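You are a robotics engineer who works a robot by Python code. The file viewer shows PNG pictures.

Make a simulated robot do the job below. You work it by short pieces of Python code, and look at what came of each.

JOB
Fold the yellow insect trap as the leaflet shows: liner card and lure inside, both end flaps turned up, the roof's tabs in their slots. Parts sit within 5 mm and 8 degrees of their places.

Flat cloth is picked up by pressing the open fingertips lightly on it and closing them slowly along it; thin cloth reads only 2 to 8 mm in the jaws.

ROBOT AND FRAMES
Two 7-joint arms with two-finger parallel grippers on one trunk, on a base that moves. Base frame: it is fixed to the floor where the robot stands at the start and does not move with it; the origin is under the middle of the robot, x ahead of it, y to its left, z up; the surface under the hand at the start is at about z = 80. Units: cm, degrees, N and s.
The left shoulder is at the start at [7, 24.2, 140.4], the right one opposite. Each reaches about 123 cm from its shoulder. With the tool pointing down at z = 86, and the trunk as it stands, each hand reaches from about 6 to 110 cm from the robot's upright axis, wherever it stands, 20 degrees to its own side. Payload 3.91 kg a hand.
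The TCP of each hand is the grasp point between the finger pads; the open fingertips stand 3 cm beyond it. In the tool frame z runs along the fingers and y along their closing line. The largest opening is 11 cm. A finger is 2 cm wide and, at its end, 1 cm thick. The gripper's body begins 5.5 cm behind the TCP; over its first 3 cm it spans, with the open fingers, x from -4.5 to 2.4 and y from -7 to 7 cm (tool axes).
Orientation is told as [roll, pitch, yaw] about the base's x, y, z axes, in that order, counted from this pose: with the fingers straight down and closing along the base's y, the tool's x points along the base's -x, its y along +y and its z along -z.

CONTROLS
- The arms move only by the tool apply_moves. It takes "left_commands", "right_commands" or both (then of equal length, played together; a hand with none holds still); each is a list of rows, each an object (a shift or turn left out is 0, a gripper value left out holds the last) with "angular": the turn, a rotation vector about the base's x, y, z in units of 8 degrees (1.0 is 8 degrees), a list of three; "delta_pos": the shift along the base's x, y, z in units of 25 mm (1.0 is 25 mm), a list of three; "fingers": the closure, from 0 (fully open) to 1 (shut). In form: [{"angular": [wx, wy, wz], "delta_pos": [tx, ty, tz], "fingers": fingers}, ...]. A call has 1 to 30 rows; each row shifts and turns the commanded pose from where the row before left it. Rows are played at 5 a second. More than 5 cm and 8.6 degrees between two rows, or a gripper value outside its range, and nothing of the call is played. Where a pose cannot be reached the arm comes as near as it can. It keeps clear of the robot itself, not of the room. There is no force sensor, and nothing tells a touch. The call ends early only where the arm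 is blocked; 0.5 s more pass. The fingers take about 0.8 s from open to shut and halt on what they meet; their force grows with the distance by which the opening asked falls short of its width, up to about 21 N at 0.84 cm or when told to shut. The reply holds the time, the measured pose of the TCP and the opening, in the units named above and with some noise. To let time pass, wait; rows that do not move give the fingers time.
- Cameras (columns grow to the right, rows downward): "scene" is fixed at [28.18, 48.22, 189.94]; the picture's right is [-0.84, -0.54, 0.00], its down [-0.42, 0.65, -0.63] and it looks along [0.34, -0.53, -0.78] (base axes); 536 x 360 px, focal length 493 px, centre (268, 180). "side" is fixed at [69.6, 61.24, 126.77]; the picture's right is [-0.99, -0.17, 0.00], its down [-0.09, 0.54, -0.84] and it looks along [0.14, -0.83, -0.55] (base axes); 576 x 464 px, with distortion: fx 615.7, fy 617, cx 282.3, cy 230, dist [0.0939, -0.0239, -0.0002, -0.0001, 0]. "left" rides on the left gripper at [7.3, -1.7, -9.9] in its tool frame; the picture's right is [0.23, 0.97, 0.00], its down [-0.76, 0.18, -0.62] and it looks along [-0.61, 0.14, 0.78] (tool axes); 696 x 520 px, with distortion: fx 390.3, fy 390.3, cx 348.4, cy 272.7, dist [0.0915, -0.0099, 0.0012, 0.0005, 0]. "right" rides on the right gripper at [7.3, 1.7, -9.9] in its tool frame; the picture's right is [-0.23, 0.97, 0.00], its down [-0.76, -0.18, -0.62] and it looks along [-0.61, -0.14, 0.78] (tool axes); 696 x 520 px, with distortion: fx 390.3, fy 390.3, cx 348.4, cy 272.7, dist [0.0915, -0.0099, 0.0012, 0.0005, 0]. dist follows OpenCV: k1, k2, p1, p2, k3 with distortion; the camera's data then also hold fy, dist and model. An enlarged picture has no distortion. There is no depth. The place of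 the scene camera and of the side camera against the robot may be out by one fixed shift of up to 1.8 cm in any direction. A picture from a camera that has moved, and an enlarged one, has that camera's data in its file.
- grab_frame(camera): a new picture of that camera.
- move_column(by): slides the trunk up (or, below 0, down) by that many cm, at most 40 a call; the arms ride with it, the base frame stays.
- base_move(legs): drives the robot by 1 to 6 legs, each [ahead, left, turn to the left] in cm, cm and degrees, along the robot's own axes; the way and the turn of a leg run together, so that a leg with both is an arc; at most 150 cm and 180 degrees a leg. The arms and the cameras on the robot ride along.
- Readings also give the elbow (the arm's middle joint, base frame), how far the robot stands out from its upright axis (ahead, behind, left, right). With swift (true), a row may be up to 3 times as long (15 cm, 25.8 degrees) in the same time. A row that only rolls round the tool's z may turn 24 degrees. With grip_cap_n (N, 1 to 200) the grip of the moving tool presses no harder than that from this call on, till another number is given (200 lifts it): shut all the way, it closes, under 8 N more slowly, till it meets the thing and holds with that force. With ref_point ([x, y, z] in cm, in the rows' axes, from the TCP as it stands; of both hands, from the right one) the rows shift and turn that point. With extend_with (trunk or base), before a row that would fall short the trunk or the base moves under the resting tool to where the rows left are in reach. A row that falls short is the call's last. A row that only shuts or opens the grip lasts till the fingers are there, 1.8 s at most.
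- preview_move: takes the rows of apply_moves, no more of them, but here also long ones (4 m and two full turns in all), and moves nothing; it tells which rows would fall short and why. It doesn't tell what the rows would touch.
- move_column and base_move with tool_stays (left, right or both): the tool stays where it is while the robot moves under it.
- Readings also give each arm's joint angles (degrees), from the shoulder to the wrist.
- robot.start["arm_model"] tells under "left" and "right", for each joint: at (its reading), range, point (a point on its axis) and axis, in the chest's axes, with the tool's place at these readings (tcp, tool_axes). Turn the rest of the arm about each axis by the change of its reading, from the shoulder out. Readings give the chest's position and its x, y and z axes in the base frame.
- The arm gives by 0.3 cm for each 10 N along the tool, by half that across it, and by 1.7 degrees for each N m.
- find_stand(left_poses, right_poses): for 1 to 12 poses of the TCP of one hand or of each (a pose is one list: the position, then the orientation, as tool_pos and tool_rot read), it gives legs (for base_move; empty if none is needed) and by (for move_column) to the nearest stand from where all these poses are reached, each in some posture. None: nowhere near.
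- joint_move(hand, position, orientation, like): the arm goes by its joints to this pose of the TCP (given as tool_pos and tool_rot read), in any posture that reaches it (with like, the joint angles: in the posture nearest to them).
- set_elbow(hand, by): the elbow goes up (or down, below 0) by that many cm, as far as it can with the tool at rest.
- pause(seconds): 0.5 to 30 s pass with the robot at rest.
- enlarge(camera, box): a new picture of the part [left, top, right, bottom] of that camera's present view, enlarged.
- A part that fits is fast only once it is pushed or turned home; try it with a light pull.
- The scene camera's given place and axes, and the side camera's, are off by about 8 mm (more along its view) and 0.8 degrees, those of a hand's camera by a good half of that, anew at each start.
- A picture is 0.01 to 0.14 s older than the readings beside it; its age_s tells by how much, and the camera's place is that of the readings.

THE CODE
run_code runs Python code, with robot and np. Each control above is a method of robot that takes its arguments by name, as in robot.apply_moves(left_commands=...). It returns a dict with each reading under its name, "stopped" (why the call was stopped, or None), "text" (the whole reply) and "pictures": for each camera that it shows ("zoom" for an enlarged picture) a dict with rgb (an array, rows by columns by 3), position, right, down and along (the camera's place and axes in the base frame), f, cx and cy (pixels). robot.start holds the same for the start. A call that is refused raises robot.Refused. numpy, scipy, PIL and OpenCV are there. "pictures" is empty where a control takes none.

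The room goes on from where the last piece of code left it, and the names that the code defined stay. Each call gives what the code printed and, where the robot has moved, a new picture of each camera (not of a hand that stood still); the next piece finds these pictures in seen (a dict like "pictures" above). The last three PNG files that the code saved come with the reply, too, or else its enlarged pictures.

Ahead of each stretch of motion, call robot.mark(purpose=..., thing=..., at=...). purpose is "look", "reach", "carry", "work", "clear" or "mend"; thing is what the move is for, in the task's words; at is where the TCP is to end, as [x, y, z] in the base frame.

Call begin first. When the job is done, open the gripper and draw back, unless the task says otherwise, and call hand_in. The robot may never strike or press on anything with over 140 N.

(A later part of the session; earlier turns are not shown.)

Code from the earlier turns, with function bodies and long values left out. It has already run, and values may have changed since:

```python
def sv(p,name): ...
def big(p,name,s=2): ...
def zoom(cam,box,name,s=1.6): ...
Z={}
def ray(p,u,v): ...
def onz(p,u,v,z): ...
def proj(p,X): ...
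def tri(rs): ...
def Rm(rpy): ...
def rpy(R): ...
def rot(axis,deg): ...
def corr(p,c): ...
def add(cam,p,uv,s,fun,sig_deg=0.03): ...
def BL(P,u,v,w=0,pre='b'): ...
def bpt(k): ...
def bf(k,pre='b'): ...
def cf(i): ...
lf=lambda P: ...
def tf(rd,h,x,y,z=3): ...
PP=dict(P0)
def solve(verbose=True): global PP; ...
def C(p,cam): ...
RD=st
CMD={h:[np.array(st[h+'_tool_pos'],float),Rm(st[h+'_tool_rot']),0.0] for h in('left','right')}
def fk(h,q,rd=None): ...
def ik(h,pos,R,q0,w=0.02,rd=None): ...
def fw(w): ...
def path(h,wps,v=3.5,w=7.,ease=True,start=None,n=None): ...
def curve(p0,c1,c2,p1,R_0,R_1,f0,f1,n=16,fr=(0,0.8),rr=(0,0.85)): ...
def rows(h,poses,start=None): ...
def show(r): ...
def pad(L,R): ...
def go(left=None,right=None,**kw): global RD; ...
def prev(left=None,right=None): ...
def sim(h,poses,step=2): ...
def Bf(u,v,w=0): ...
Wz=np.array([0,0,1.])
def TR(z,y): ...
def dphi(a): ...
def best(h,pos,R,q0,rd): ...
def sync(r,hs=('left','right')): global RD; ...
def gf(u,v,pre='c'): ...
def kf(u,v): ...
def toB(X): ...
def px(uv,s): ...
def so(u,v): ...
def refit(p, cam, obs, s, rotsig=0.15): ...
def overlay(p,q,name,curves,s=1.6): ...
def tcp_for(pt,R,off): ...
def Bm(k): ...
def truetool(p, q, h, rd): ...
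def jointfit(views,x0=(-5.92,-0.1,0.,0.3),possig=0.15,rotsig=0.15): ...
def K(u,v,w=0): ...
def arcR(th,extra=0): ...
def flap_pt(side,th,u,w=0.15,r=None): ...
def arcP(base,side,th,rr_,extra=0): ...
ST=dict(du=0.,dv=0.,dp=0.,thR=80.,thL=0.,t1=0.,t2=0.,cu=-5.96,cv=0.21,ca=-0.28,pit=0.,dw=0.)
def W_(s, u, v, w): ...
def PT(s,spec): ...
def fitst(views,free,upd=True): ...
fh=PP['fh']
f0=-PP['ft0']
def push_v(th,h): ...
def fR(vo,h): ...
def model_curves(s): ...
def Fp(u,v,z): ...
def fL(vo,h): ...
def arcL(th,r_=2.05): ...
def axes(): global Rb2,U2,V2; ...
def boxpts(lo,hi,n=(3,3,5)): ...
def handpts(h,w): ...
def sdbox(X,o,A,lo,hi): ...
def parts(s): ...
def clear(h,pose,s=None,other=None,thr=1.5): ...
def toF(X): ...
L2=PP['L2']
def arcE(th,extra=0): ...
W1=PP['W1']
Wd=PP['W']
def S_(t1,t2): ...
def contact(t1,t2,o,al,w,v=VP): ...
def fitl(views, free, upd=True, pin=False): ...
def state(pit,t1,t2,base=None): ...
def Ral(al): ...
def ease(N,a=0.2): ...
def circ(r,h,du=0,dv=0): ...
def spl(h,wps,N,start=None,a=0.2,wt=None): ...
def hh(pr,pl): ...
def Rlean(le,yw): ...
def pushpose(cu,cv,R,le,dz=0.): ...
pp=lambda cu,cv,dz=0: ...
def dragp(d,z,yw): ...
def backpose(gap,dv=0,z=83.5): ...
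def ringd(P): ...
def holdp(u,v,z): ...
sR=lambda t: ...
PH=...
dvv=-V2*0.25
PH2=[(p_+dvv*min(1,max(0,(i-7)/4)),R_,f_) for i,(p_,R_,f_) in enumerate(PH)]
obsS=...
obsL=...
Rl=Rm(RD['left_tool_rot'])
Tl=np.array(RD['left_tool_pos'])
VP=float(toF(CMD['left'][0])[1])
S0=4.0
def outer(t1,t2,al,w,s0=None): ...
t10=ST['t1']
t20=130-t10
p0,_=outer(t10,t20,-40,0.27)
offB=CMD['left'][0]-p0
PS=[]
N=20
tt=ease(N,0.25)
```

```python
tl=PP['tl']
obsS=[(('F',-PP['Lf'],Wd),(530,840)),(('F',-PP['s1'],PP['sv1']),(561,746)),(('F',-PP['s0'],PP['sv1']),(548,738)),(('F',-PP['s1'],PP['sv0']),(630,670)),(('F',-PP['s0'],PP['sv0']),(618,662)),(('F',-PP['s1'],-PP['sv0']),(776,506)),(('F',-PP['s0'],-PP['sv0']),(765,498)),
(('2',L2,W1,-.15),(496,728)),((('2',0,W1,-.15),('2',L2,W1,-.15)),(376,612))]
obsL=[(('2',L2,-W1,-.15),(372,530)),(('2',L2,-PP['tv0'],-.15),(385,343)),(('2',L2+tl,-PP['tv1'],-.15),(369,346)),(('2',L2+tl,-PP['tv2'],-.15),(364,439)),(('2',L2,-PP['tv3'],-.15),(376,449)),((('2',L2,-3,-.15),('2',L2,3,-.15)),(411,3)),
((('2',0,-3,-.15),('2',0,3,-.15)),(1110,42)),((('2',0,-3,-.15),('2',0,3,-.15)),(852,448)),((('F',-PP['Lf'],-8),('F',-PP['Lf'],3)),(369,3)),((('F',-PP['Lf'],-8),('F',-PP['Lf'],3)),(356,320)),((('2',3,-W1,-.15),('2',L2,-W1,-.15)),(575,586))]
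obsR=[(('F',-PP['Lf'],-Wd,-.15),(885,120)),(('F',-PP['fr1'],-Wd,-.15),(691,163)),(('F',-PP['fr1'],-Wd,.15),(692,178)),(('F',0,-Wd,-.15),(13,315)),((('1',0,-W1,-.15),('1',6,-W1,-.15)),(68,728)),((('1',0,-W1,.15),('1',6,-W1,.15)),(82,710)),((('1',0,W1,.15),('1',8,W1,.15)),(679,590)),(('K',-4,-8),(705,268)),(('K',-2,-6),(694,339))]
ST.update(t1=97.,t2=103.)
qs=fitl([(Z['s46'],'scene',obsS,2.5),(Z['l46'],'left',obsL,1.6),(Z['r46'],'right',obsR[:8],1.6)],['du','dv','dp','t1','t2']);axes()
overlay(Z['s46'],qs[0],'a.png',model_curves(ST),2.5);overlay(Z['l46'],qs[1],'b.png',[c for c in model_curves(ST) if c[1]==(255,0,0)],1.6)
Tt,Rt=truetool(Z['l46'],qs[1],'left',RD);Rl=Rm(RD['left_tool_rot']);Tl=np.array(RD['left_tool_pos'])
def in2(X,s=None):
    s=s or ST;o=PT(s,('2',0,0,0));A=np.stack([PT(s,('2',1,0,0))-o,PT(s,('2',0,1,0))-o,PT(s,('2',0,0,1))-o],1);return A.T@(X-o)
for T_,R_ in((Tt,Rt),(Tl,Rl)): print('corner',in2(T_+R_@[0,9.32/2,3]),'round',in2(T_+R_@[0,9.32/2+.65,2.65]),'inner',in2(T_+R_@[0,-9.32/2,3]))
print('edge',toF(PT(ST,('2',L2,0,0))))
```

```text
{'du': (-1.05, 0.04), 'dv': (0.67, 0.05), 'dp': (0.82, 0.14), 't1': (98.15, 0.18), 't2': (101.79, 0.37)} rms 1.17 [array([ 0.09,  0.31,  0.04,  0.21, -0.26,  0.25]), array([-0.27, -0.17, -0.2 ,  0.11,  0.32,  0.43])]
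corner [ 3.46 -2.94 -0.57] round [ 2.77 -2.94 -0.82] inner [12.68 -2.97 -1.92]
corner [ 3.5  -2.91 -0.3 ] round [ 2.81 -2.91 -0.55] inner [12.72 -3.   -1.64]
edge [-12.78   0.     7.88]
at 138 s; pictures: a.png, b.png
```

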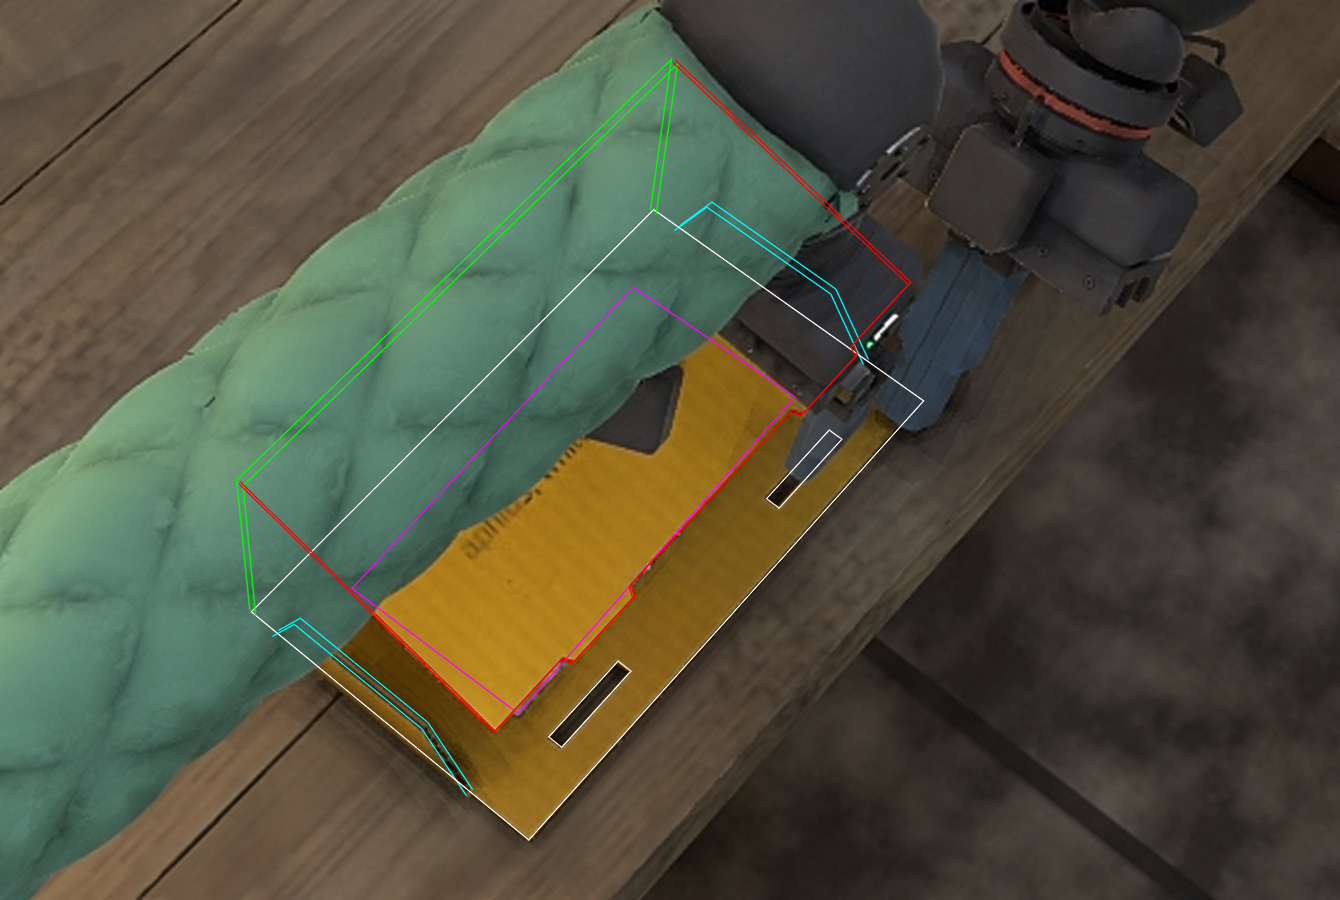

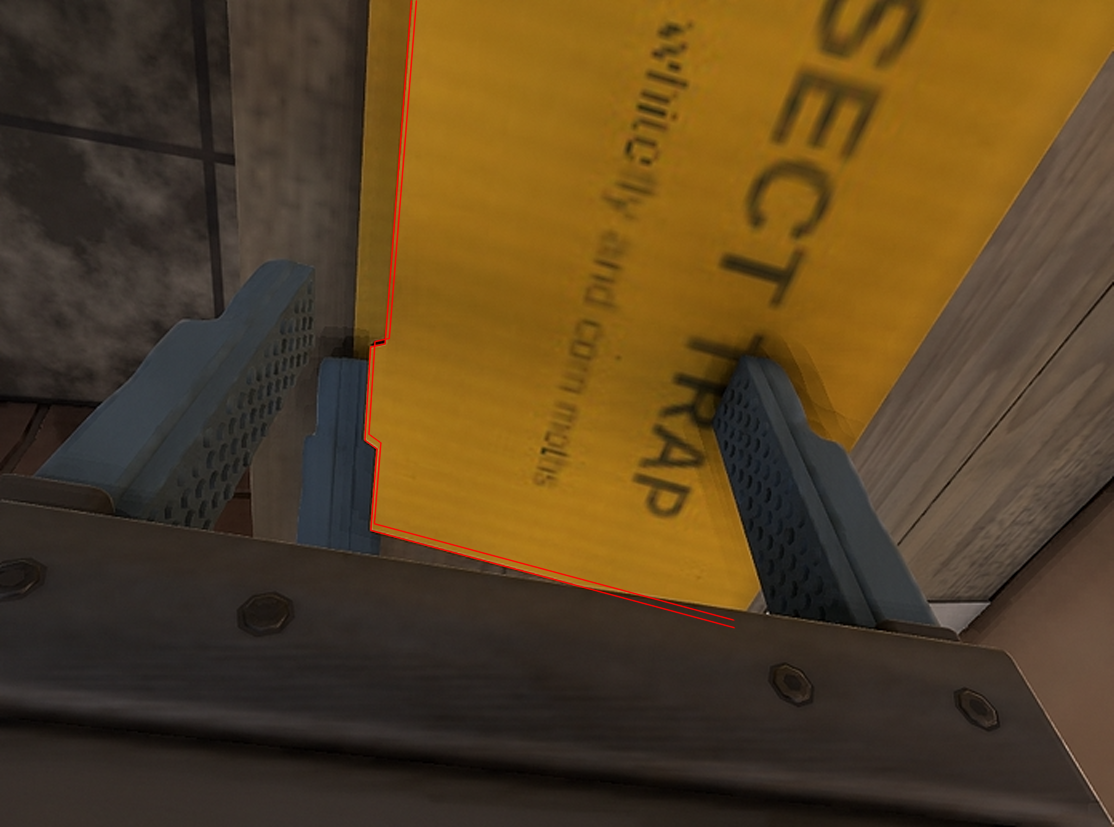

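```python
S0=3.5;VP=float(toF(CMD['left'][0])[1]);WN=5.0
def two(t1,t2,al,w):
    ps=t1+t2-(90-al)
    if ps>=90: return outer(t1,t2,al,w)
    s=S_(t1,t2);R=Ral(al)
    return tcp_for(PT(s,('2',S0+w+0.65+0.35*np.radians(90-ps),VP,-.5)),R,(0,-w/2-0.65,2.65)),R
t10,t20=ST['t1'],ST['t2']
p0,_=outer(t10,t20,-11,9.3);off0=CMD['left'][0]-p0;off1=off0+Wz*0.12;print('off',Rb2.T@off0)
K=[(t10+.1,t20+.3,-11.3,9.1),(t10+.4,t20+1.0,-12,8.5),(t10+.8,t20+2,-13,7.6),(t10+1.2,t20+3.1,-14.3,6.6),(t10+1.6,t20+4.2,-16,5.7),(t10+2,t20+5.3,-18.5,5.15),(t10+2.4,t20+6.4,-22,5),(t10+2.8,t20+7.5,-26,5),(t10+3.2,t20+8.6,-30,5),(t10+3.6,t20+9.7,-34,5),(t10+4.1,t20+10.8,-38,5),(t10+4.7,t20+11.7,-41.5,5),(t10+5.2,t20+12.4,-44,5),(t10+5.4,t20+12.7,-45,5)]
PT2=[];ws=[9.3]+[k[3] for k in K]
for i,(t1,t2,al,w) in enumerate(K):
    p,R=two(t1,t2,al,w);b=np.clip((i-6)/5,0,1);p=p+off0*(1-b)+off1*b
    PT2.append((p,R,fw(float(np.interp(i+1.7,range(len(ws)),ws)))));s=S_(t1,t2)
    print(round(t1,1),round(t2,1),al,'psi',round(t1+t2-90+al),toF(p).round(1),'edge',toF(PT(s,('2',L2,0,0)))[[0,2]].round(1),clear('left',(p-off0,R,fw(w)),s,other=CMD['right'],thr=1.5))
sim('left',PT2,5);t=robot.preview_move(left_commands=rows('left',PT2))['text'];print(t)
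if 'every row' in t:
    robot.mark(purpose='work',thing='roof',at=PT2[-1][0].round(1).tolist())
    go(left=PT2);RD47=RD
    Z['s47']=zoom('scene',[170,205,300,340],'a.png',2.5)
    Z['r47']=zoom('right',[0,130,420,440],'c.png',1.6)
    Z['l47']=zoom('left',[0,0,696,420],'b.png',1.6)
```

```text
off [ 0.09 -0.   -0.44]
98.3 102.1 -11.3 psi 99 [-10.1  -3.   12.5] edge [-12.8   7.8] {'f+:p2': -0.05, 'hands': 8.9}
98.6 102.8 -12 psi 99 [-9.8 -3.  12.5] edge [-12.8   7.6] {'f+:p2': -0.05, 'f-:p2': 1.49, 'hands': 8.9}
99.0 103.8 -13 psi 100 [-9.5 -3.  12.4] edge [-12.7   7.3] {'f+:p2': -0.05, 'f-:p2': 1.4, 'hands': 8.9}
99.4 104.9 -14.3 psi 100 [-9.1 -3.  12.3] edge [-12.7   7. ] {'f+:p2': -0.06, 'f-:p2': 1.26, 'hands': 8.8}
99.8 106.0 -16 psi 100 [-8.8 -3.  12.2] edge [-12.7   6.7] {'f+:p2': -0.05, 'f-:p2': 1.08, 'hands': 8.8}
100.2 107.1 -18.5 psi 99 [-8.6 -3.  12. ] edge [-12.6   6.4] {'f+:p2': -0.05, 'f-:p2': 0.89, 'hands': 8.7}
100.6 108.2 -22 psi 97 [-8.7 -3.  11.7] edge [-12.5   6.1] {'f+:p2': -0.04, 'f-:p2': 0.67, 'hands': 8.5}
101.0 109.3 -26 psi 94 [-8.9 -3.  11.4] edge [-12.5   5.9] {'f+:p2': -0.0, 'f-:p2': 0.44, 'hands': 8.2}
101.4 110.4 -30 psi 92 [-9. -3. 11.] edge [-12.4   5.6] {'f+:p2': 0.03, 'f-:p2': 0.21, 'hands': 8.0}
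101.8 111.5 -34 psi 89 [-9.2 -3.  10.8] edge [-12.3   5.3] {'f+:p2': 0.13, 'f-:p2': 0.06, 'hands': 7.5}
102.3 112.6 -38 psi 87 [-9.4 -3.  10.6] edge [-12.2   5. ] {'f+:p2': 0.39, 'f-:p2': 0.06, 'hands': 7.1}
102.9 113.5 -41.5 psi 85 [-9.7 -3.  10.4] edge [-12.2   4.7] {'f+:p2': 0.61, 'f-:p2': 0.07, 'hands': 6.8}
103.4 114.2 -44 psi 84 [-9.9 -3.  10.3] edge [-12.1   4.5] {'f+:p2': 0.73, 'f-:p2': 0.06, 'hands': 6.6}
103.6 114.5 -45 psi 83 [-9.9 -3.  10.2] edge [-12.1   4.4] {'f+:p2': 0.78, 'f-:p2': 0.05, 'hands': 6.5}
0 [65.12  3.05 92.48] [ 85.   7. -93. 111.  73. -89.   4.] 0.0 el [ 66.12  53.23 112.76]
5 [66.52  2.91 91.99] [ 86.   6. -95. 112.  66. -88.   6.] 0.0 el [ 66.2   53.12 113.47]
10 [65.75  2.99 90.55] [  87.    5. -102.  118.   45.  -90.   16.] 0.0 el [ 66.41  51.84 114.36]
13 [65.25  3.04 90.14] [  88.    4. -105.  119.   38.  -93.   20.] 0.0 el [ 66.51  50.94 114.55]
every row is in reach
t 141.5 stopped None
left [65.21, 3.11, 90.45] [45.1, -0.3, -95.6] w 5.03 err [-0.04  0.07  0.31] [-0.31 -0.07 -0.02] q [88.4, 3.6, -105.0, 120.9, 37.8, -93.6, 21.3] el [67.14, 51.02, 114.98]
right [60.54, -5.3, 83.11] [-0.1, -42.6, 83.9] w 0.01 err [-0.09  0.08  0.51] [ 0.59 -0.14 -0.18] q [-45.1, 108.1, 9.7, 133.0, 118.2, -20.0, -60.0] el [37.22, -51.66, 127.44]
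chest [9.03, 21.28, 117.79] [70.2, 27.0, 32.7, 85.7]
at 142 s; pictures: scene, left, side, a.png, c.png, b.png
```

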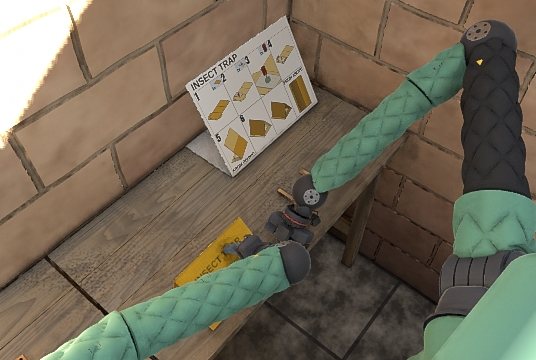

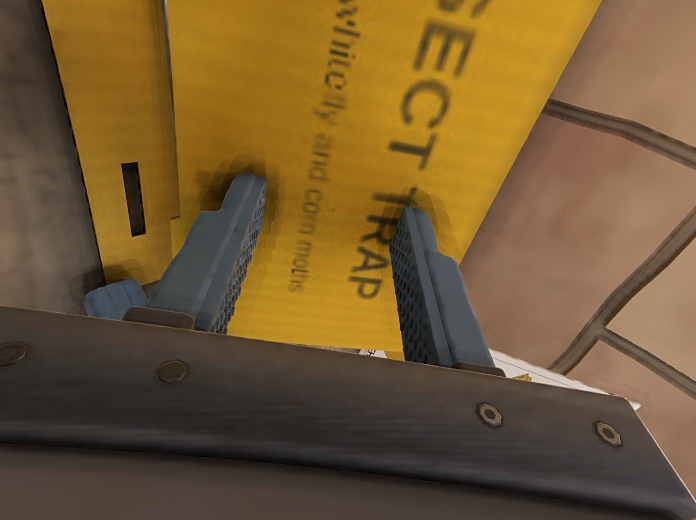

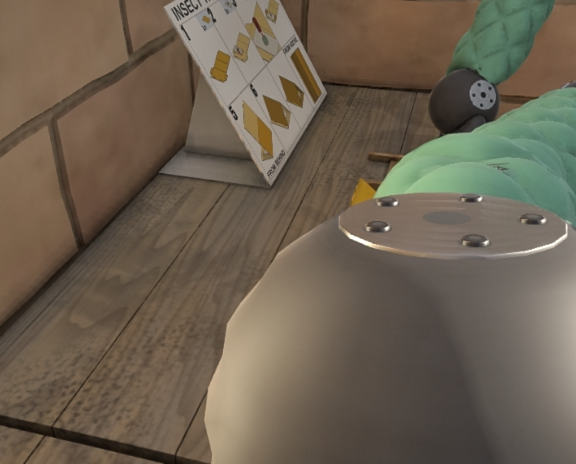

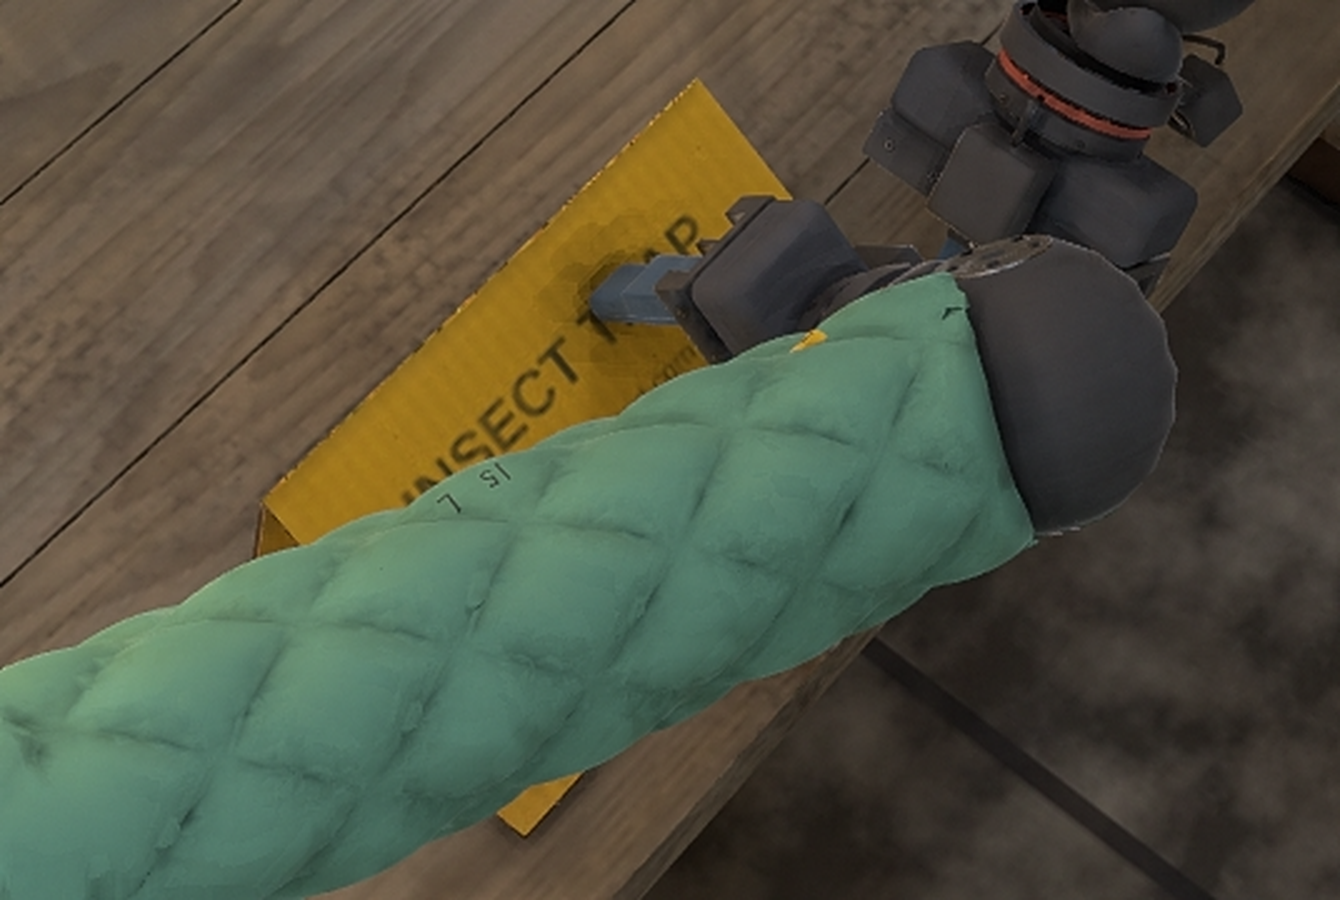

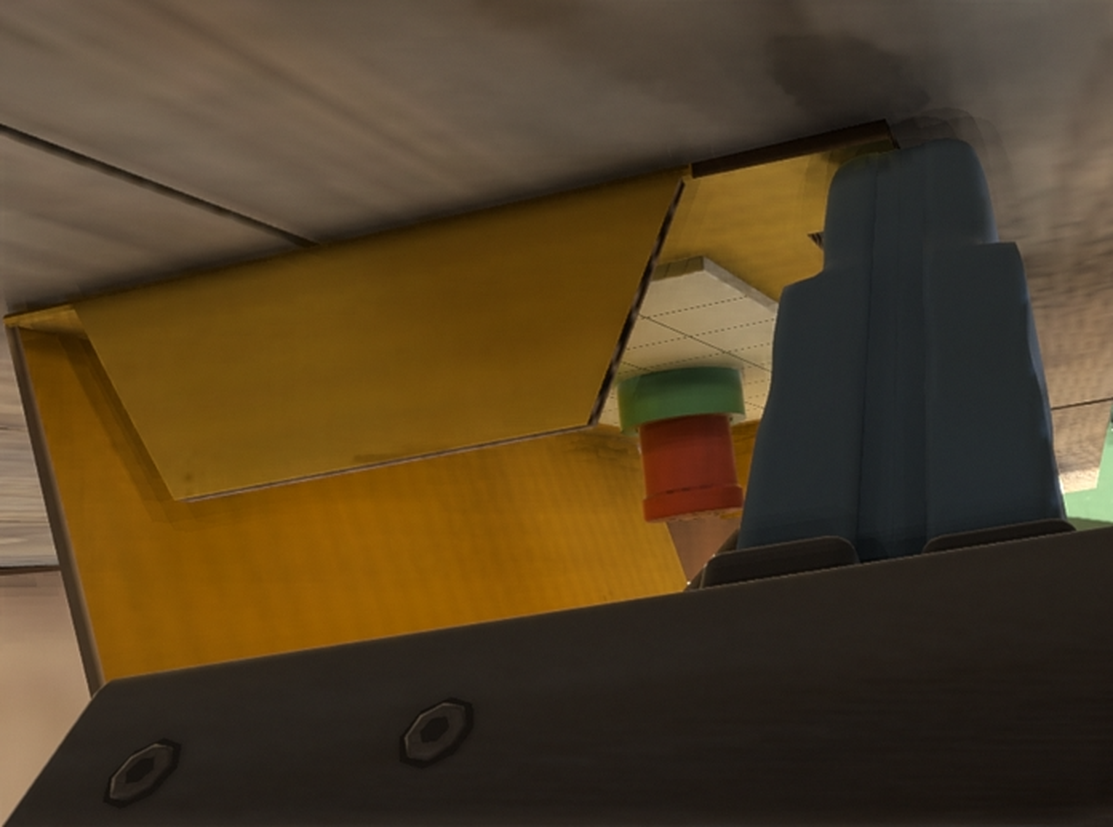

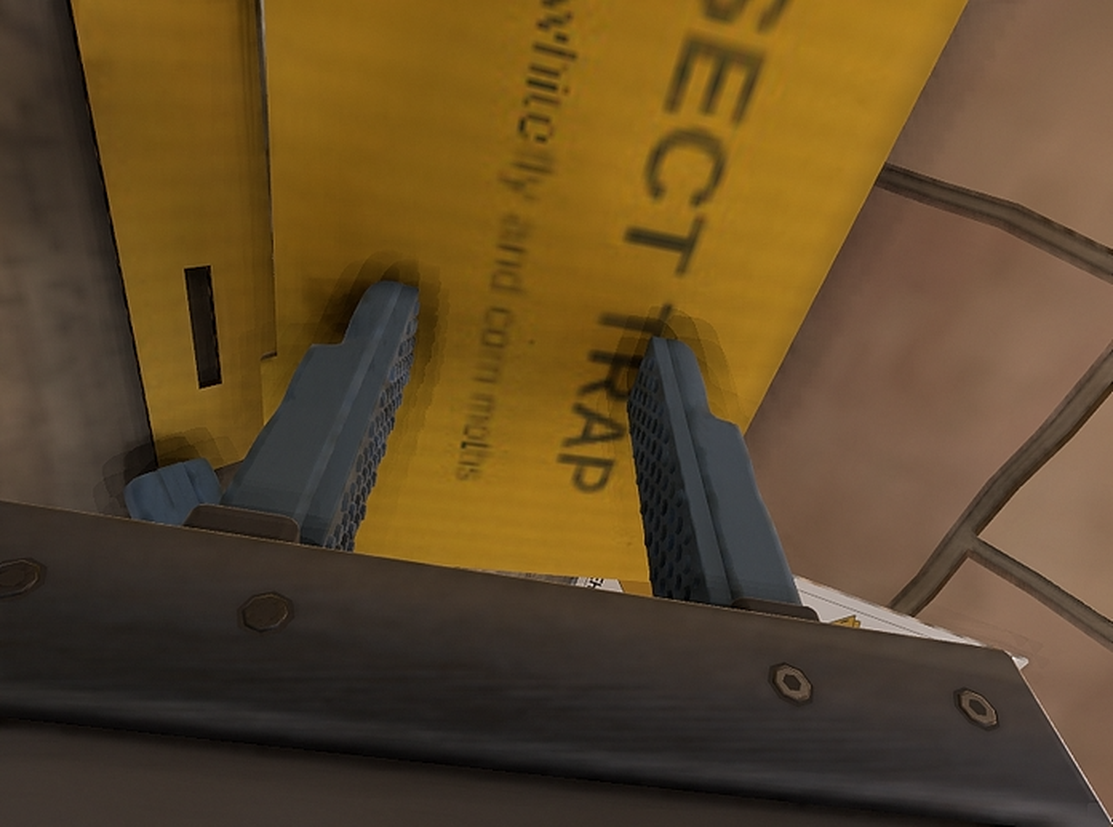

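```python
obsS=[(('F',-PP['Lf'],Wd),(526,836)),(('2',0,W1,-.15),(264,503)),(('2',0,-W1,-.15),(697,80)),((('F',-PP['Lf'],Wd),('F',-PP['Lf'],0)),(582,774))]
obsL=[(('F',-PP['s1'],-PP['sv0']),(183,268)),(('F',-PP['s0'],-PP['sv0']),(211,265)),(('F',-PP['s1'],-PP['sv1']),(199,389)),(('F',-PP['s0'],-PP['sv1']),(222,384)),
(('2',L2,-PP['tv0'],-.15),(277,355)),(('2',L2+tl,-PP['tv1'],-.15),(260,359)),((('2',L2,-3,-.15),('2',L2,3,-.15)),(263,3)),
((('2',0,-3,-.15),('2',0,3,-.15)),(966,3)),((('2',0,-3,-.15),('2',0,3,-.15)),(745,432)),((('F',-PP['Lf'],-8),('F',-PP['Lf'],3)),(75,3)),((('F',-PP['Lf'],-8),('F',-PP['Lf'],3)),(158,455)),((('2',3,-W1,-.15),('2',L2,-W1,-.15)),(648,582))]
obsR=[(('F',-PP['Lf'],-Wd,-.15),(885,120)),(('F',-PP['fr1'],-Wd,-.15),(691,163)),(('F',-PP['fr1'],-Wd,.15),(692,178)),(('F',0,-Wd,-.15),(5,318)),((('1',0,-W1,-.15),('1',6,-W1,-.15)),(91,697)),((('1',0,-W1,.15),('1',6,-W1,.15)),(105,682)),((('1',0,W1,.15),('1',8,W1,.15)),(687,583)),(('K',-4,-8),(702,268))]
ST.update(t1=103.,t2=114.)
qs=fitl([(Z['s47'],'scene',obsS,2.5),(Z['l47'],'left',obsL,1.6),(Z['r47'],'right',obsR,1.6)],['du','dv','dp','t1','t2']);axes()
overlay(Z['l47'],qs[1],'b.png',[c for c in model_curves(ST) if c[1] in((255,0,0),(255,255,255))],1.6);overlay(Z['r47'],qs[2],'c.png',model_curves(ST),1.6)
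Tt,Rt=truetool(Z['l47'],qs[1],'left',RD);Rl=Rm(RD['left_tool_rot']);Tl=np.array(RD['left_tool_pos'])
for T_,R_ in((Tt,Rt),(Tl,Rl)): print('outer',in2(T_+R_@[0,2.5,3]),'inner round',in2(T_+R_@[0,-2.5-.65,2.65]))
print('edge',toF(PT(ST,('2',L2,0,0))))
Tr,Rr=truetool(Z['r47'],qs[2],'right',RD);print('holder',[toF(Tr+Rr@np.array(x)).round(2) for x in([1,-1,3],[-1,-1,3],[-1,-1.4,.5],[-1,-1.4,-.5])])
```

```text
{'du': (-0.99, 0.05), 'dv': (0.62, 0.05), 'dp': (0.29, 0.13), 't1': (103.45, 0.12), 't2': (116.09, 0.23)} rms 1.33 [array([-0.12,  0.21,  0.02,  0.07, -0.07, -0.16]), array([-0.2 , -0.18, -0.05,  0.03,  0.3 ,  0.69])]
outer [ 3.63 -3.   -1.08] inner round [ 9.29 -3.06 -0.9 ]
outer [ 3.53 -2.95 -0.93] inner round [ 9.19 -3.01 -0.73]
edge [-11.88   0.     4.19]
holder [array([-12.7 , -10.71,   0.  ]), array([-12.68,  -9.24,   1.36]), array([-12.26, -10.93,   3.19]), array([-12.25, -11.61,   3.93])]
at 142 s; pictures: b.png, c.png
```

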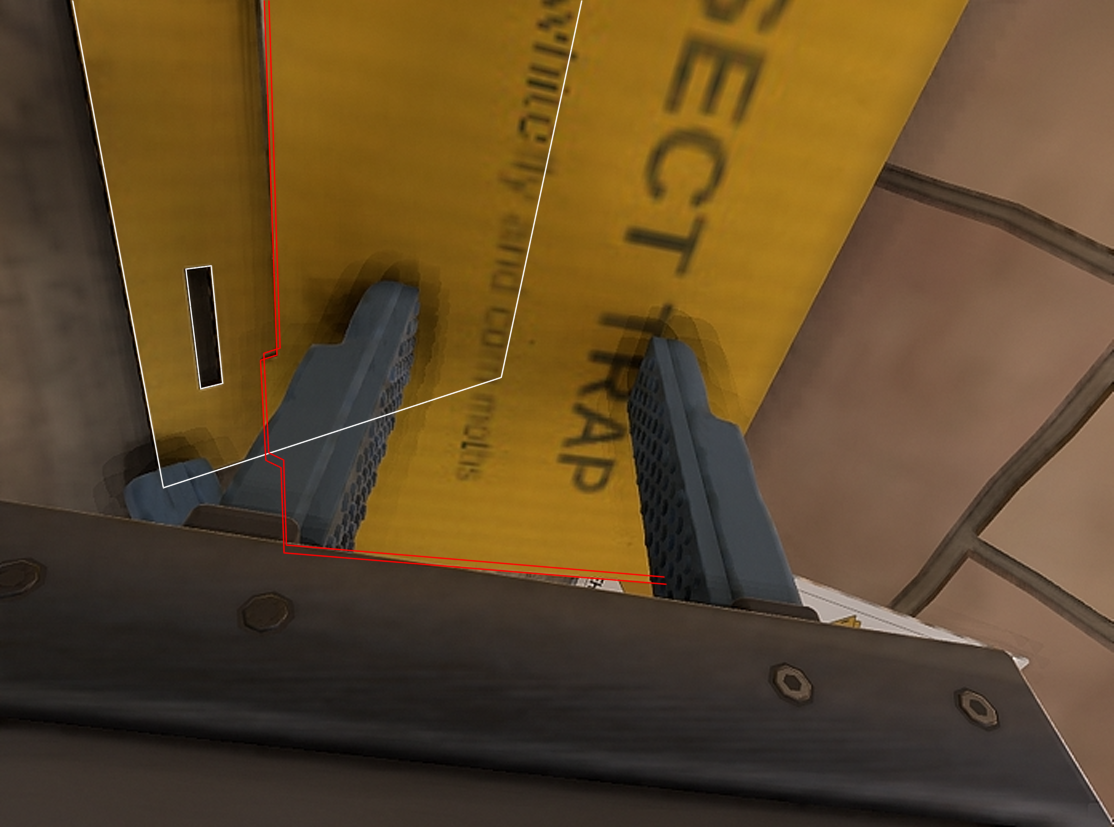

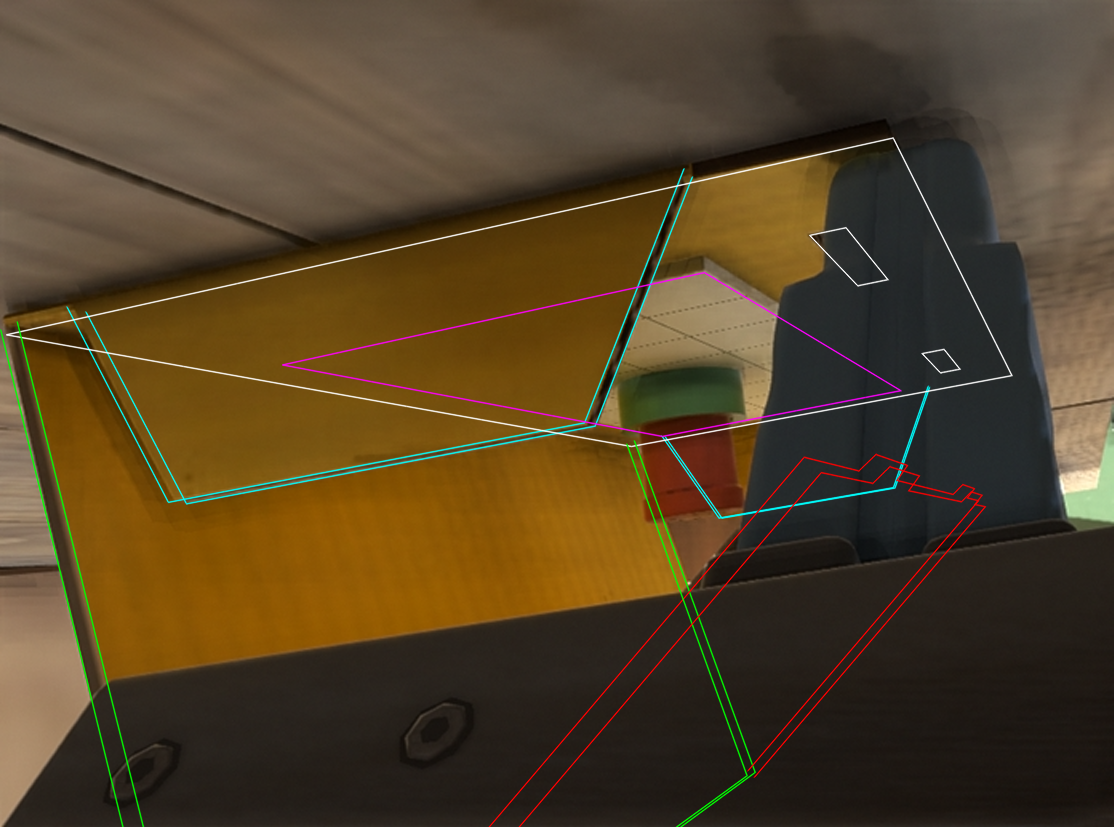

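```python
from scipy.optimize import fsolve
def ang(u,z):
    f=lambda x:toF(PT(S_(*x),('2',L2+tl,0,0)))[[0,2]]-[u,z]
    return fsolve(f,[115,118])
t10,t20=ST['t1'],ST['t2'];tip0=toF(PT(ST,('2',L2+tl,0,0)));print(tip0)
S0=3.5;VP=float(toF(CMD['left'][0])[1])
p0,_=two(t10,t20,-45,5.0);off2=CMD['left'][0]-p0;print(Rb2.T@off2)
PU=[];ps0=t10+t20-135
for t in ease(9,0.3):
    z=tip0[2]+(0.65-tip0[2])*t;u=tip0[0]+(-11.9-tip0[0])*min(1,t*3.5)
    t1,t2=ang(u,z);al=-(t1+t2-90-(ps0+(85.5-ps0)*t));p,R=two(t1,t2,al,5.0);PU.append((p+off2,R,fw(5.0)));s=S_(t1,t2)
    print(round(t1,1),round(t2,1),round(al),toF(p).round(1),clear('left',PU[-1],s,other=CMD['right'],thr=2.5),{k:v for k,v in clear('right',(Tr,Rr,1.),s,thr=1.0).items() if 'p2' in k})
sim('left',PU,4);t=robot.preview_move(left_commands=rows('left',PU))['text'];print(t)
if 'every row' in t:
    robot.mark(purpose='work',thing="roof's tabs",at=PU[-1][0].round(1).tolist())
    go(left=PU);RD48=RD
    Z['s48']=zoom('scene',[170,205,300,340],'a.png',2.5)
    Z['r48']=zoom('right',[200,130,420,350],'c.png',1.6)
    Z['l48']=zoom('left',[60,60,340,330],'b.png',1.6)
```

```text
[-12.16   0.     3.96]
[-0.11  0.   -0.13]
103.7 116.4 -46 [-9.9 -3.  10.3] {'f+:p2': 0.51, 'f-:p2': -0.06, 'hands': 6.3} {'f-:p2': 0.64}
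104.4 117.3 -47 [-10.  -3.  10.] {'f+:p2': 0.5, 'f-:p2': -0.05, 'hands': 6.2} {'f-:p2': 0.51}
105.6 118.7 -50 [-10.1  -3.    9.6] {'f+:p2': 0.5, 'f-:p2': -0.05, 'hands': 6.0} {'f-:p2': 0.53}
107.6 119.5 -52 [-10.4  -3.    9.2] {'f+:p2': 0.49, 'f-:p2': -0.04, 'hands': 6.0} {'f-:p2': 0.57}
109.7 120.0 -55 [-10.7  -3.    8.7] {'f+:p2': 0.49, 'f-:p2': -0.03, 'hands': 5.9} {'f-:p2': 0.72}
112.0 120.5 -57 [-11.   -3.    8.3] {'f+:p2': 0.48, 'f-:p2': -0.02, 'hands': 5.9} {'f-:p2': 0.88}
114.1 120.7 -59 [-11.3  -3.    7.8] {'f+:p2': 0.47, 'f-:p2': -0.01, 'hands': 5.8} {'f-:p2': 0.87}
115.4 120.9 -61 [-11.4  -3.    7.5] {'f+:p2': 0.47, 'f-:p2': -0.01, 'hands': 5.7} {'f-:p2': 0.86}
115.9 120.9 -61 [-11.5  -3.    7.4] {'f+:p2': 0.47, 'f-:card': 2.44, 'f-:p2': -0.0, 'hands': 5.6} {'f-:p2': 0.86}
0 [65.22  3.04 90.06] [  88.    4. -106.  119.   37.  -92.   20.] 0.0 el [ 66.46  50.84 115.24]
4 [64.39  3.13 88.54] [  88.    2. -111.  121.   27.  -96.   25.] 0.0 el [ 66.55  49.13 114.68]
8 [63.6   3.21 87.25] [  87.    0. -114.  121.   20.  -99.   28.] 0.0 el [ 66.57  47.55 114.04]
every row is in reach
t 143.7 stopped None
left [63.48, 3.53, 87.29] [61.1, 0.2, -96.1] w 5.03 err [-0.12  0.32  0.04] [0.22 0.16 0.01] q [88.7, -0.4, -114.2, 122.8, 20.8, -100.9, 29.3] el [67.29, 47.75, 114.81]
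right [60.54, -5.3, 83.11] [-0.1, -42.6, 83.9] w 0.01 err [-0.09  0.08  0.51] [ 0.59 -0.14 -0.18] q [-44.0, 108.0, 9.2, 133.2, 118.3, -20.4, -59.7] el [36.26, -51.52, 127.0]
chest [9.01, 21.25, 117.15] [70.1, 27.0, 31.5, 85.7]
at 144 s; pictures: scene, left, side, a.png, c.png, b.png
```

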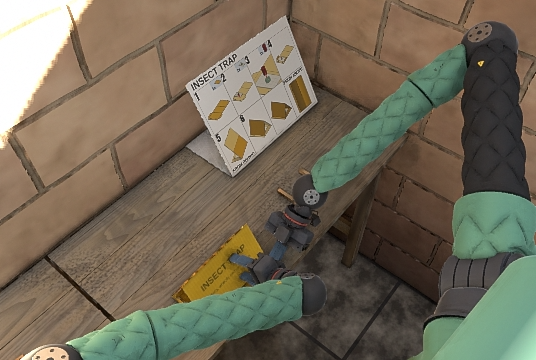

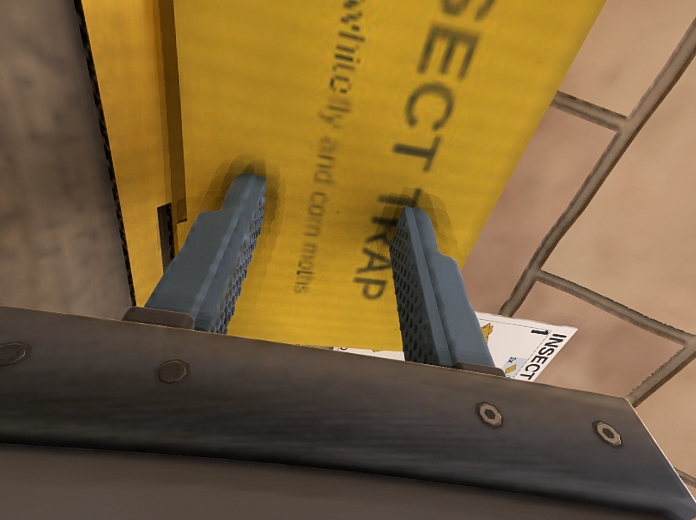

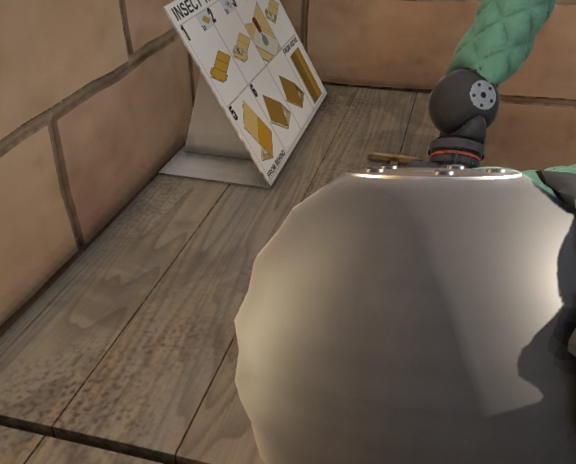

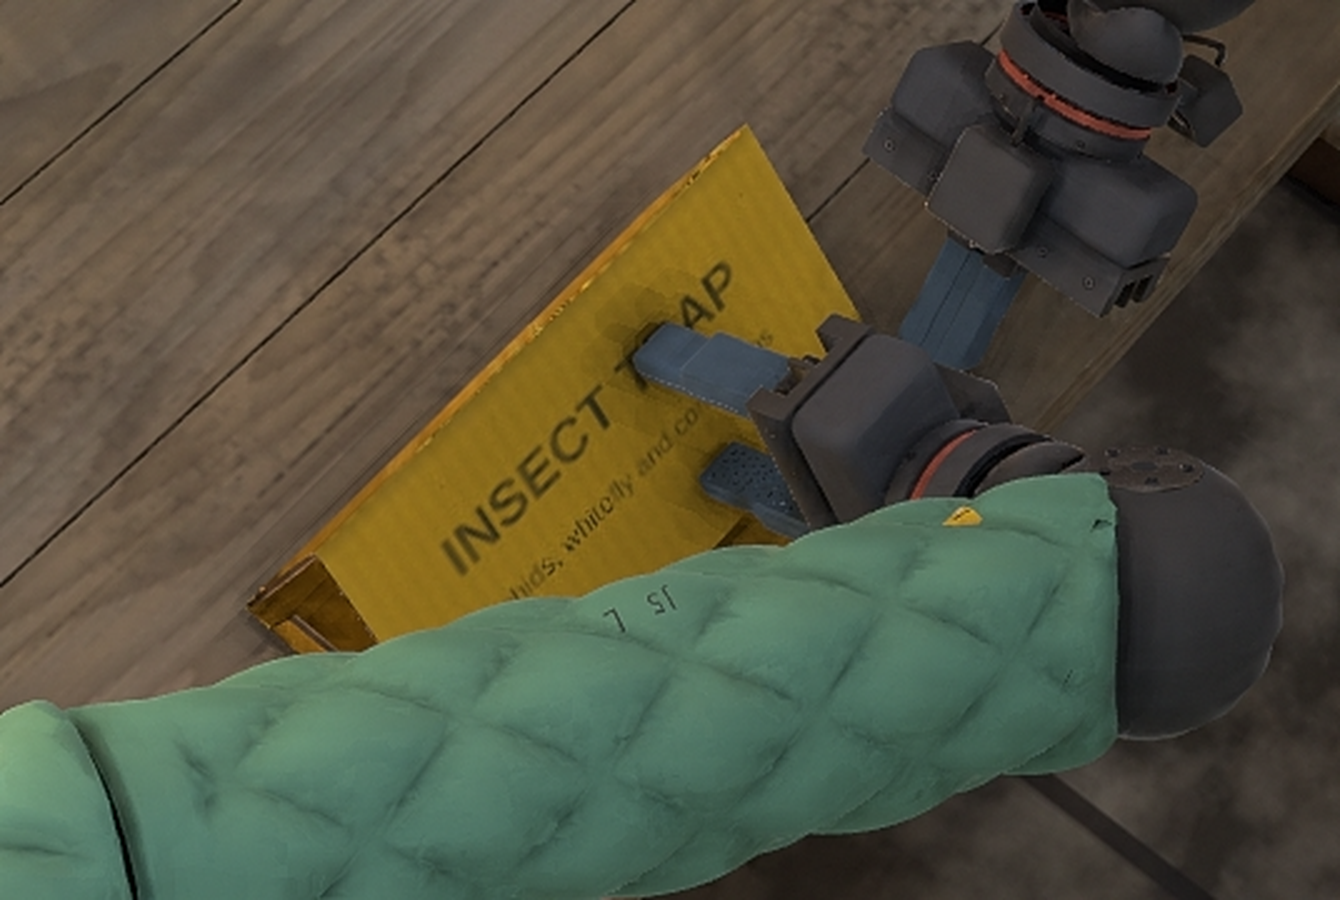

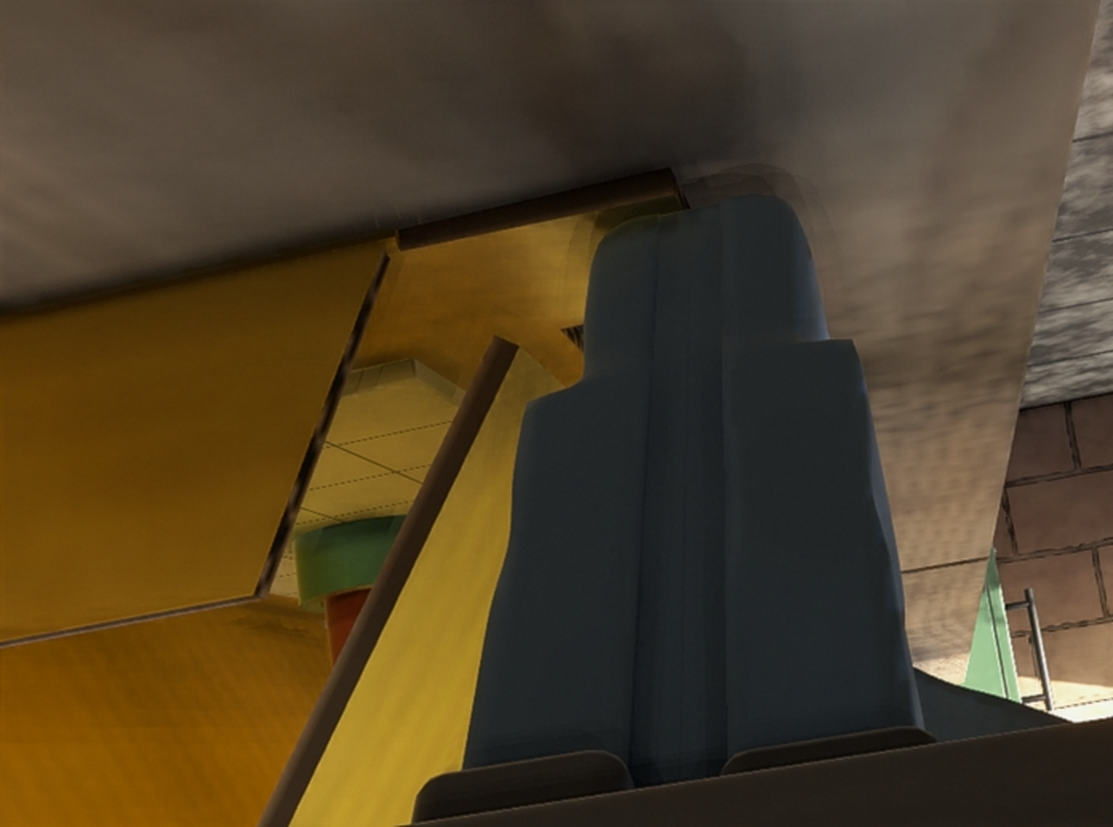

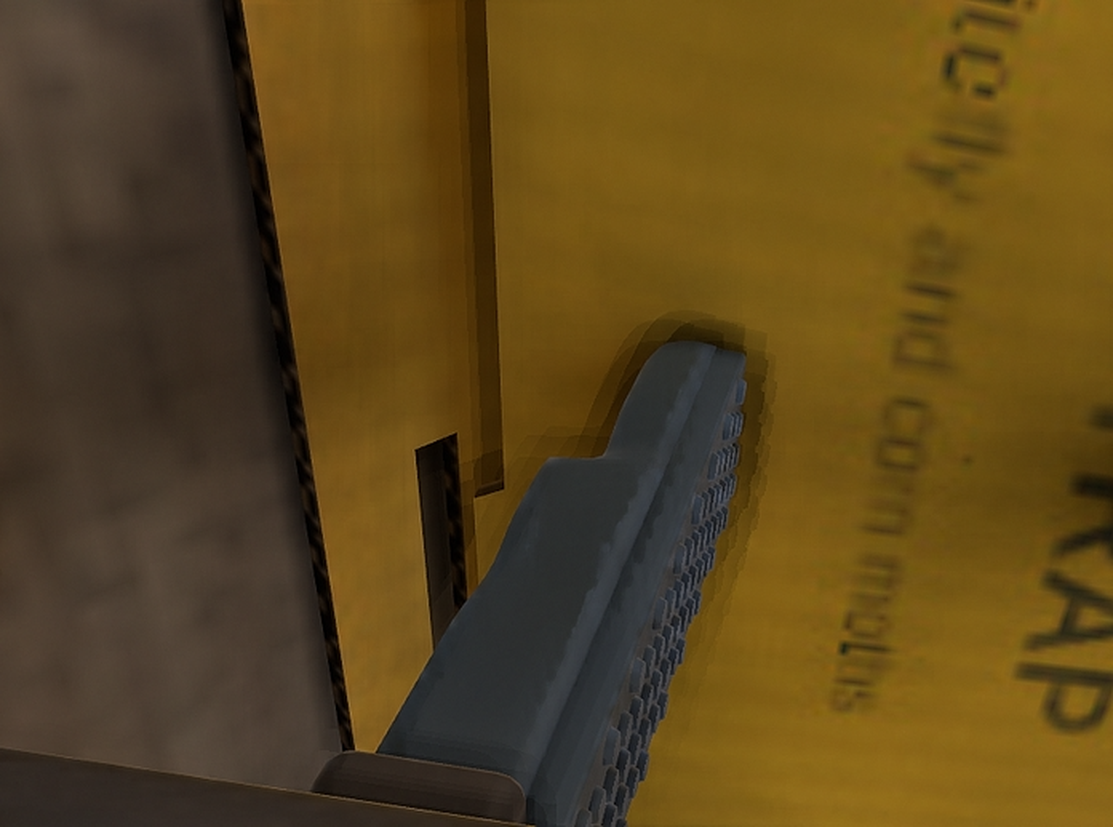

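```python
obsS=[(('2',0,W1,-.15),(317,557)),(('2',0,-W1,-.15),(747,124)),(('F',0,Wd,0),(247,606)),((('2',0,-W1,-.15),('2',L2,-W1,-.15)),(860,318)),((('2',0,W1,-.15),('2',L2,W1,-.15)),(378,641))]
obsL=[(('F',-PP['s1'],-PP['sv0']),(415,450)),(('F',-PP['s0'],-PP['sv0']),(456,432)),
(('2',L2,-PP['tv0'],-.15),(503,488)),(('2',L2+tl,-PP['tv1'],-.15),(475,497)),((('2',L2,-3,-.15),('2',L2,3,-.15)),(486,3)),
((('F',-PP['Lf'],-8),('F',-PP['Lf'],3)),(242,3)),((('F',-PP['Lf'],-8),('F',-PP['Lf'],3)),(353,748)),((('F',-PP['s1'],-8),('F',-PP['s1'],-4)),(434,650))]
obsR=[(('F',-PP['Lf'],-Wd,-.15),(671,167)),(('F',-PP['fr1'],-Wd,-.15),(397,230)),(('F',-PP['fr1'],-Wd,.15),(400,251)),(('F',-PP['s0'],-PP['sv1']),(559,330)),(('K',-4,-8),(415,376)),(('K',-2,-6),(398,473)),
(('2',L2,-W1,.15),(496,336)),(('2',L2,-W1,-.15),(518,347)),((('2',5,-W1,.15),('2',L2,-W1,.15)),(259,825)),((('2',5,-W1,-.15),('2',L2,-W1,-.15)),(290,825)),((('2',L2,-W1,-.15),('2',L2,0,-.15)),(565,388))]
ST.update(t1=116.,t2=121.)
qs=fitl([(Z['s48'],'scene',obsS,2.5),(Z['l48'],'left',obsL,1.6),(Z['r48'],'right',obsR,1.6)],['du','dv','dp','t1','t2']);axes()
overlay(Z['l48'],qs[1],'b.png',[c for c in model_curves(ST) if c[1] in((255,0,0),(255,255,255))],1.6);overlay(Z['r48'],qs[2],'c.png',model_curves(ST),1.6)
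print('edge',toF(PT(ST,('2',L2,0,0))),'tip',toF(PT(ST,('2',L2+tl,0,0))),'corners',toF(PT(ST,('2',L2+tl,0,.15))),toF(PT(ST,('2',L2+tl,0,-.15))))
Rl=Rm(RD['left_tool_rot']);Tl=np.array(RD['left_tool_pos']);print(in2(Tl+Rl@[0,-2.5-.65,2.65]),in2(Tl+Rl@[0,2.5,3]))
```

```text
{'du': (-0.87, 0.05), 'dv': (0.76, 0.04), 'dp': (1.54, 0.14), 't1': (114.74, 0.05), 't2': (120.37, 0.06)} rms 5.23 [array([-0.1 ,  0.3 , -0.13,  0.31,  0.38, -0.8 ]), array([ 0.16,  0.47, -0.51,  1.93, -2.25,  0.8 ])]
edge [-11.77   0.     1.25] tip [-11.97   0.     0.95] corners [-11.85   0.     0.87] [-12.1    0.     1.04]
[ 9.75 -2.62 -0.68] [ 4.09 -2.71 -0.92]
at 144 s; pictures: b.png, c.png
```

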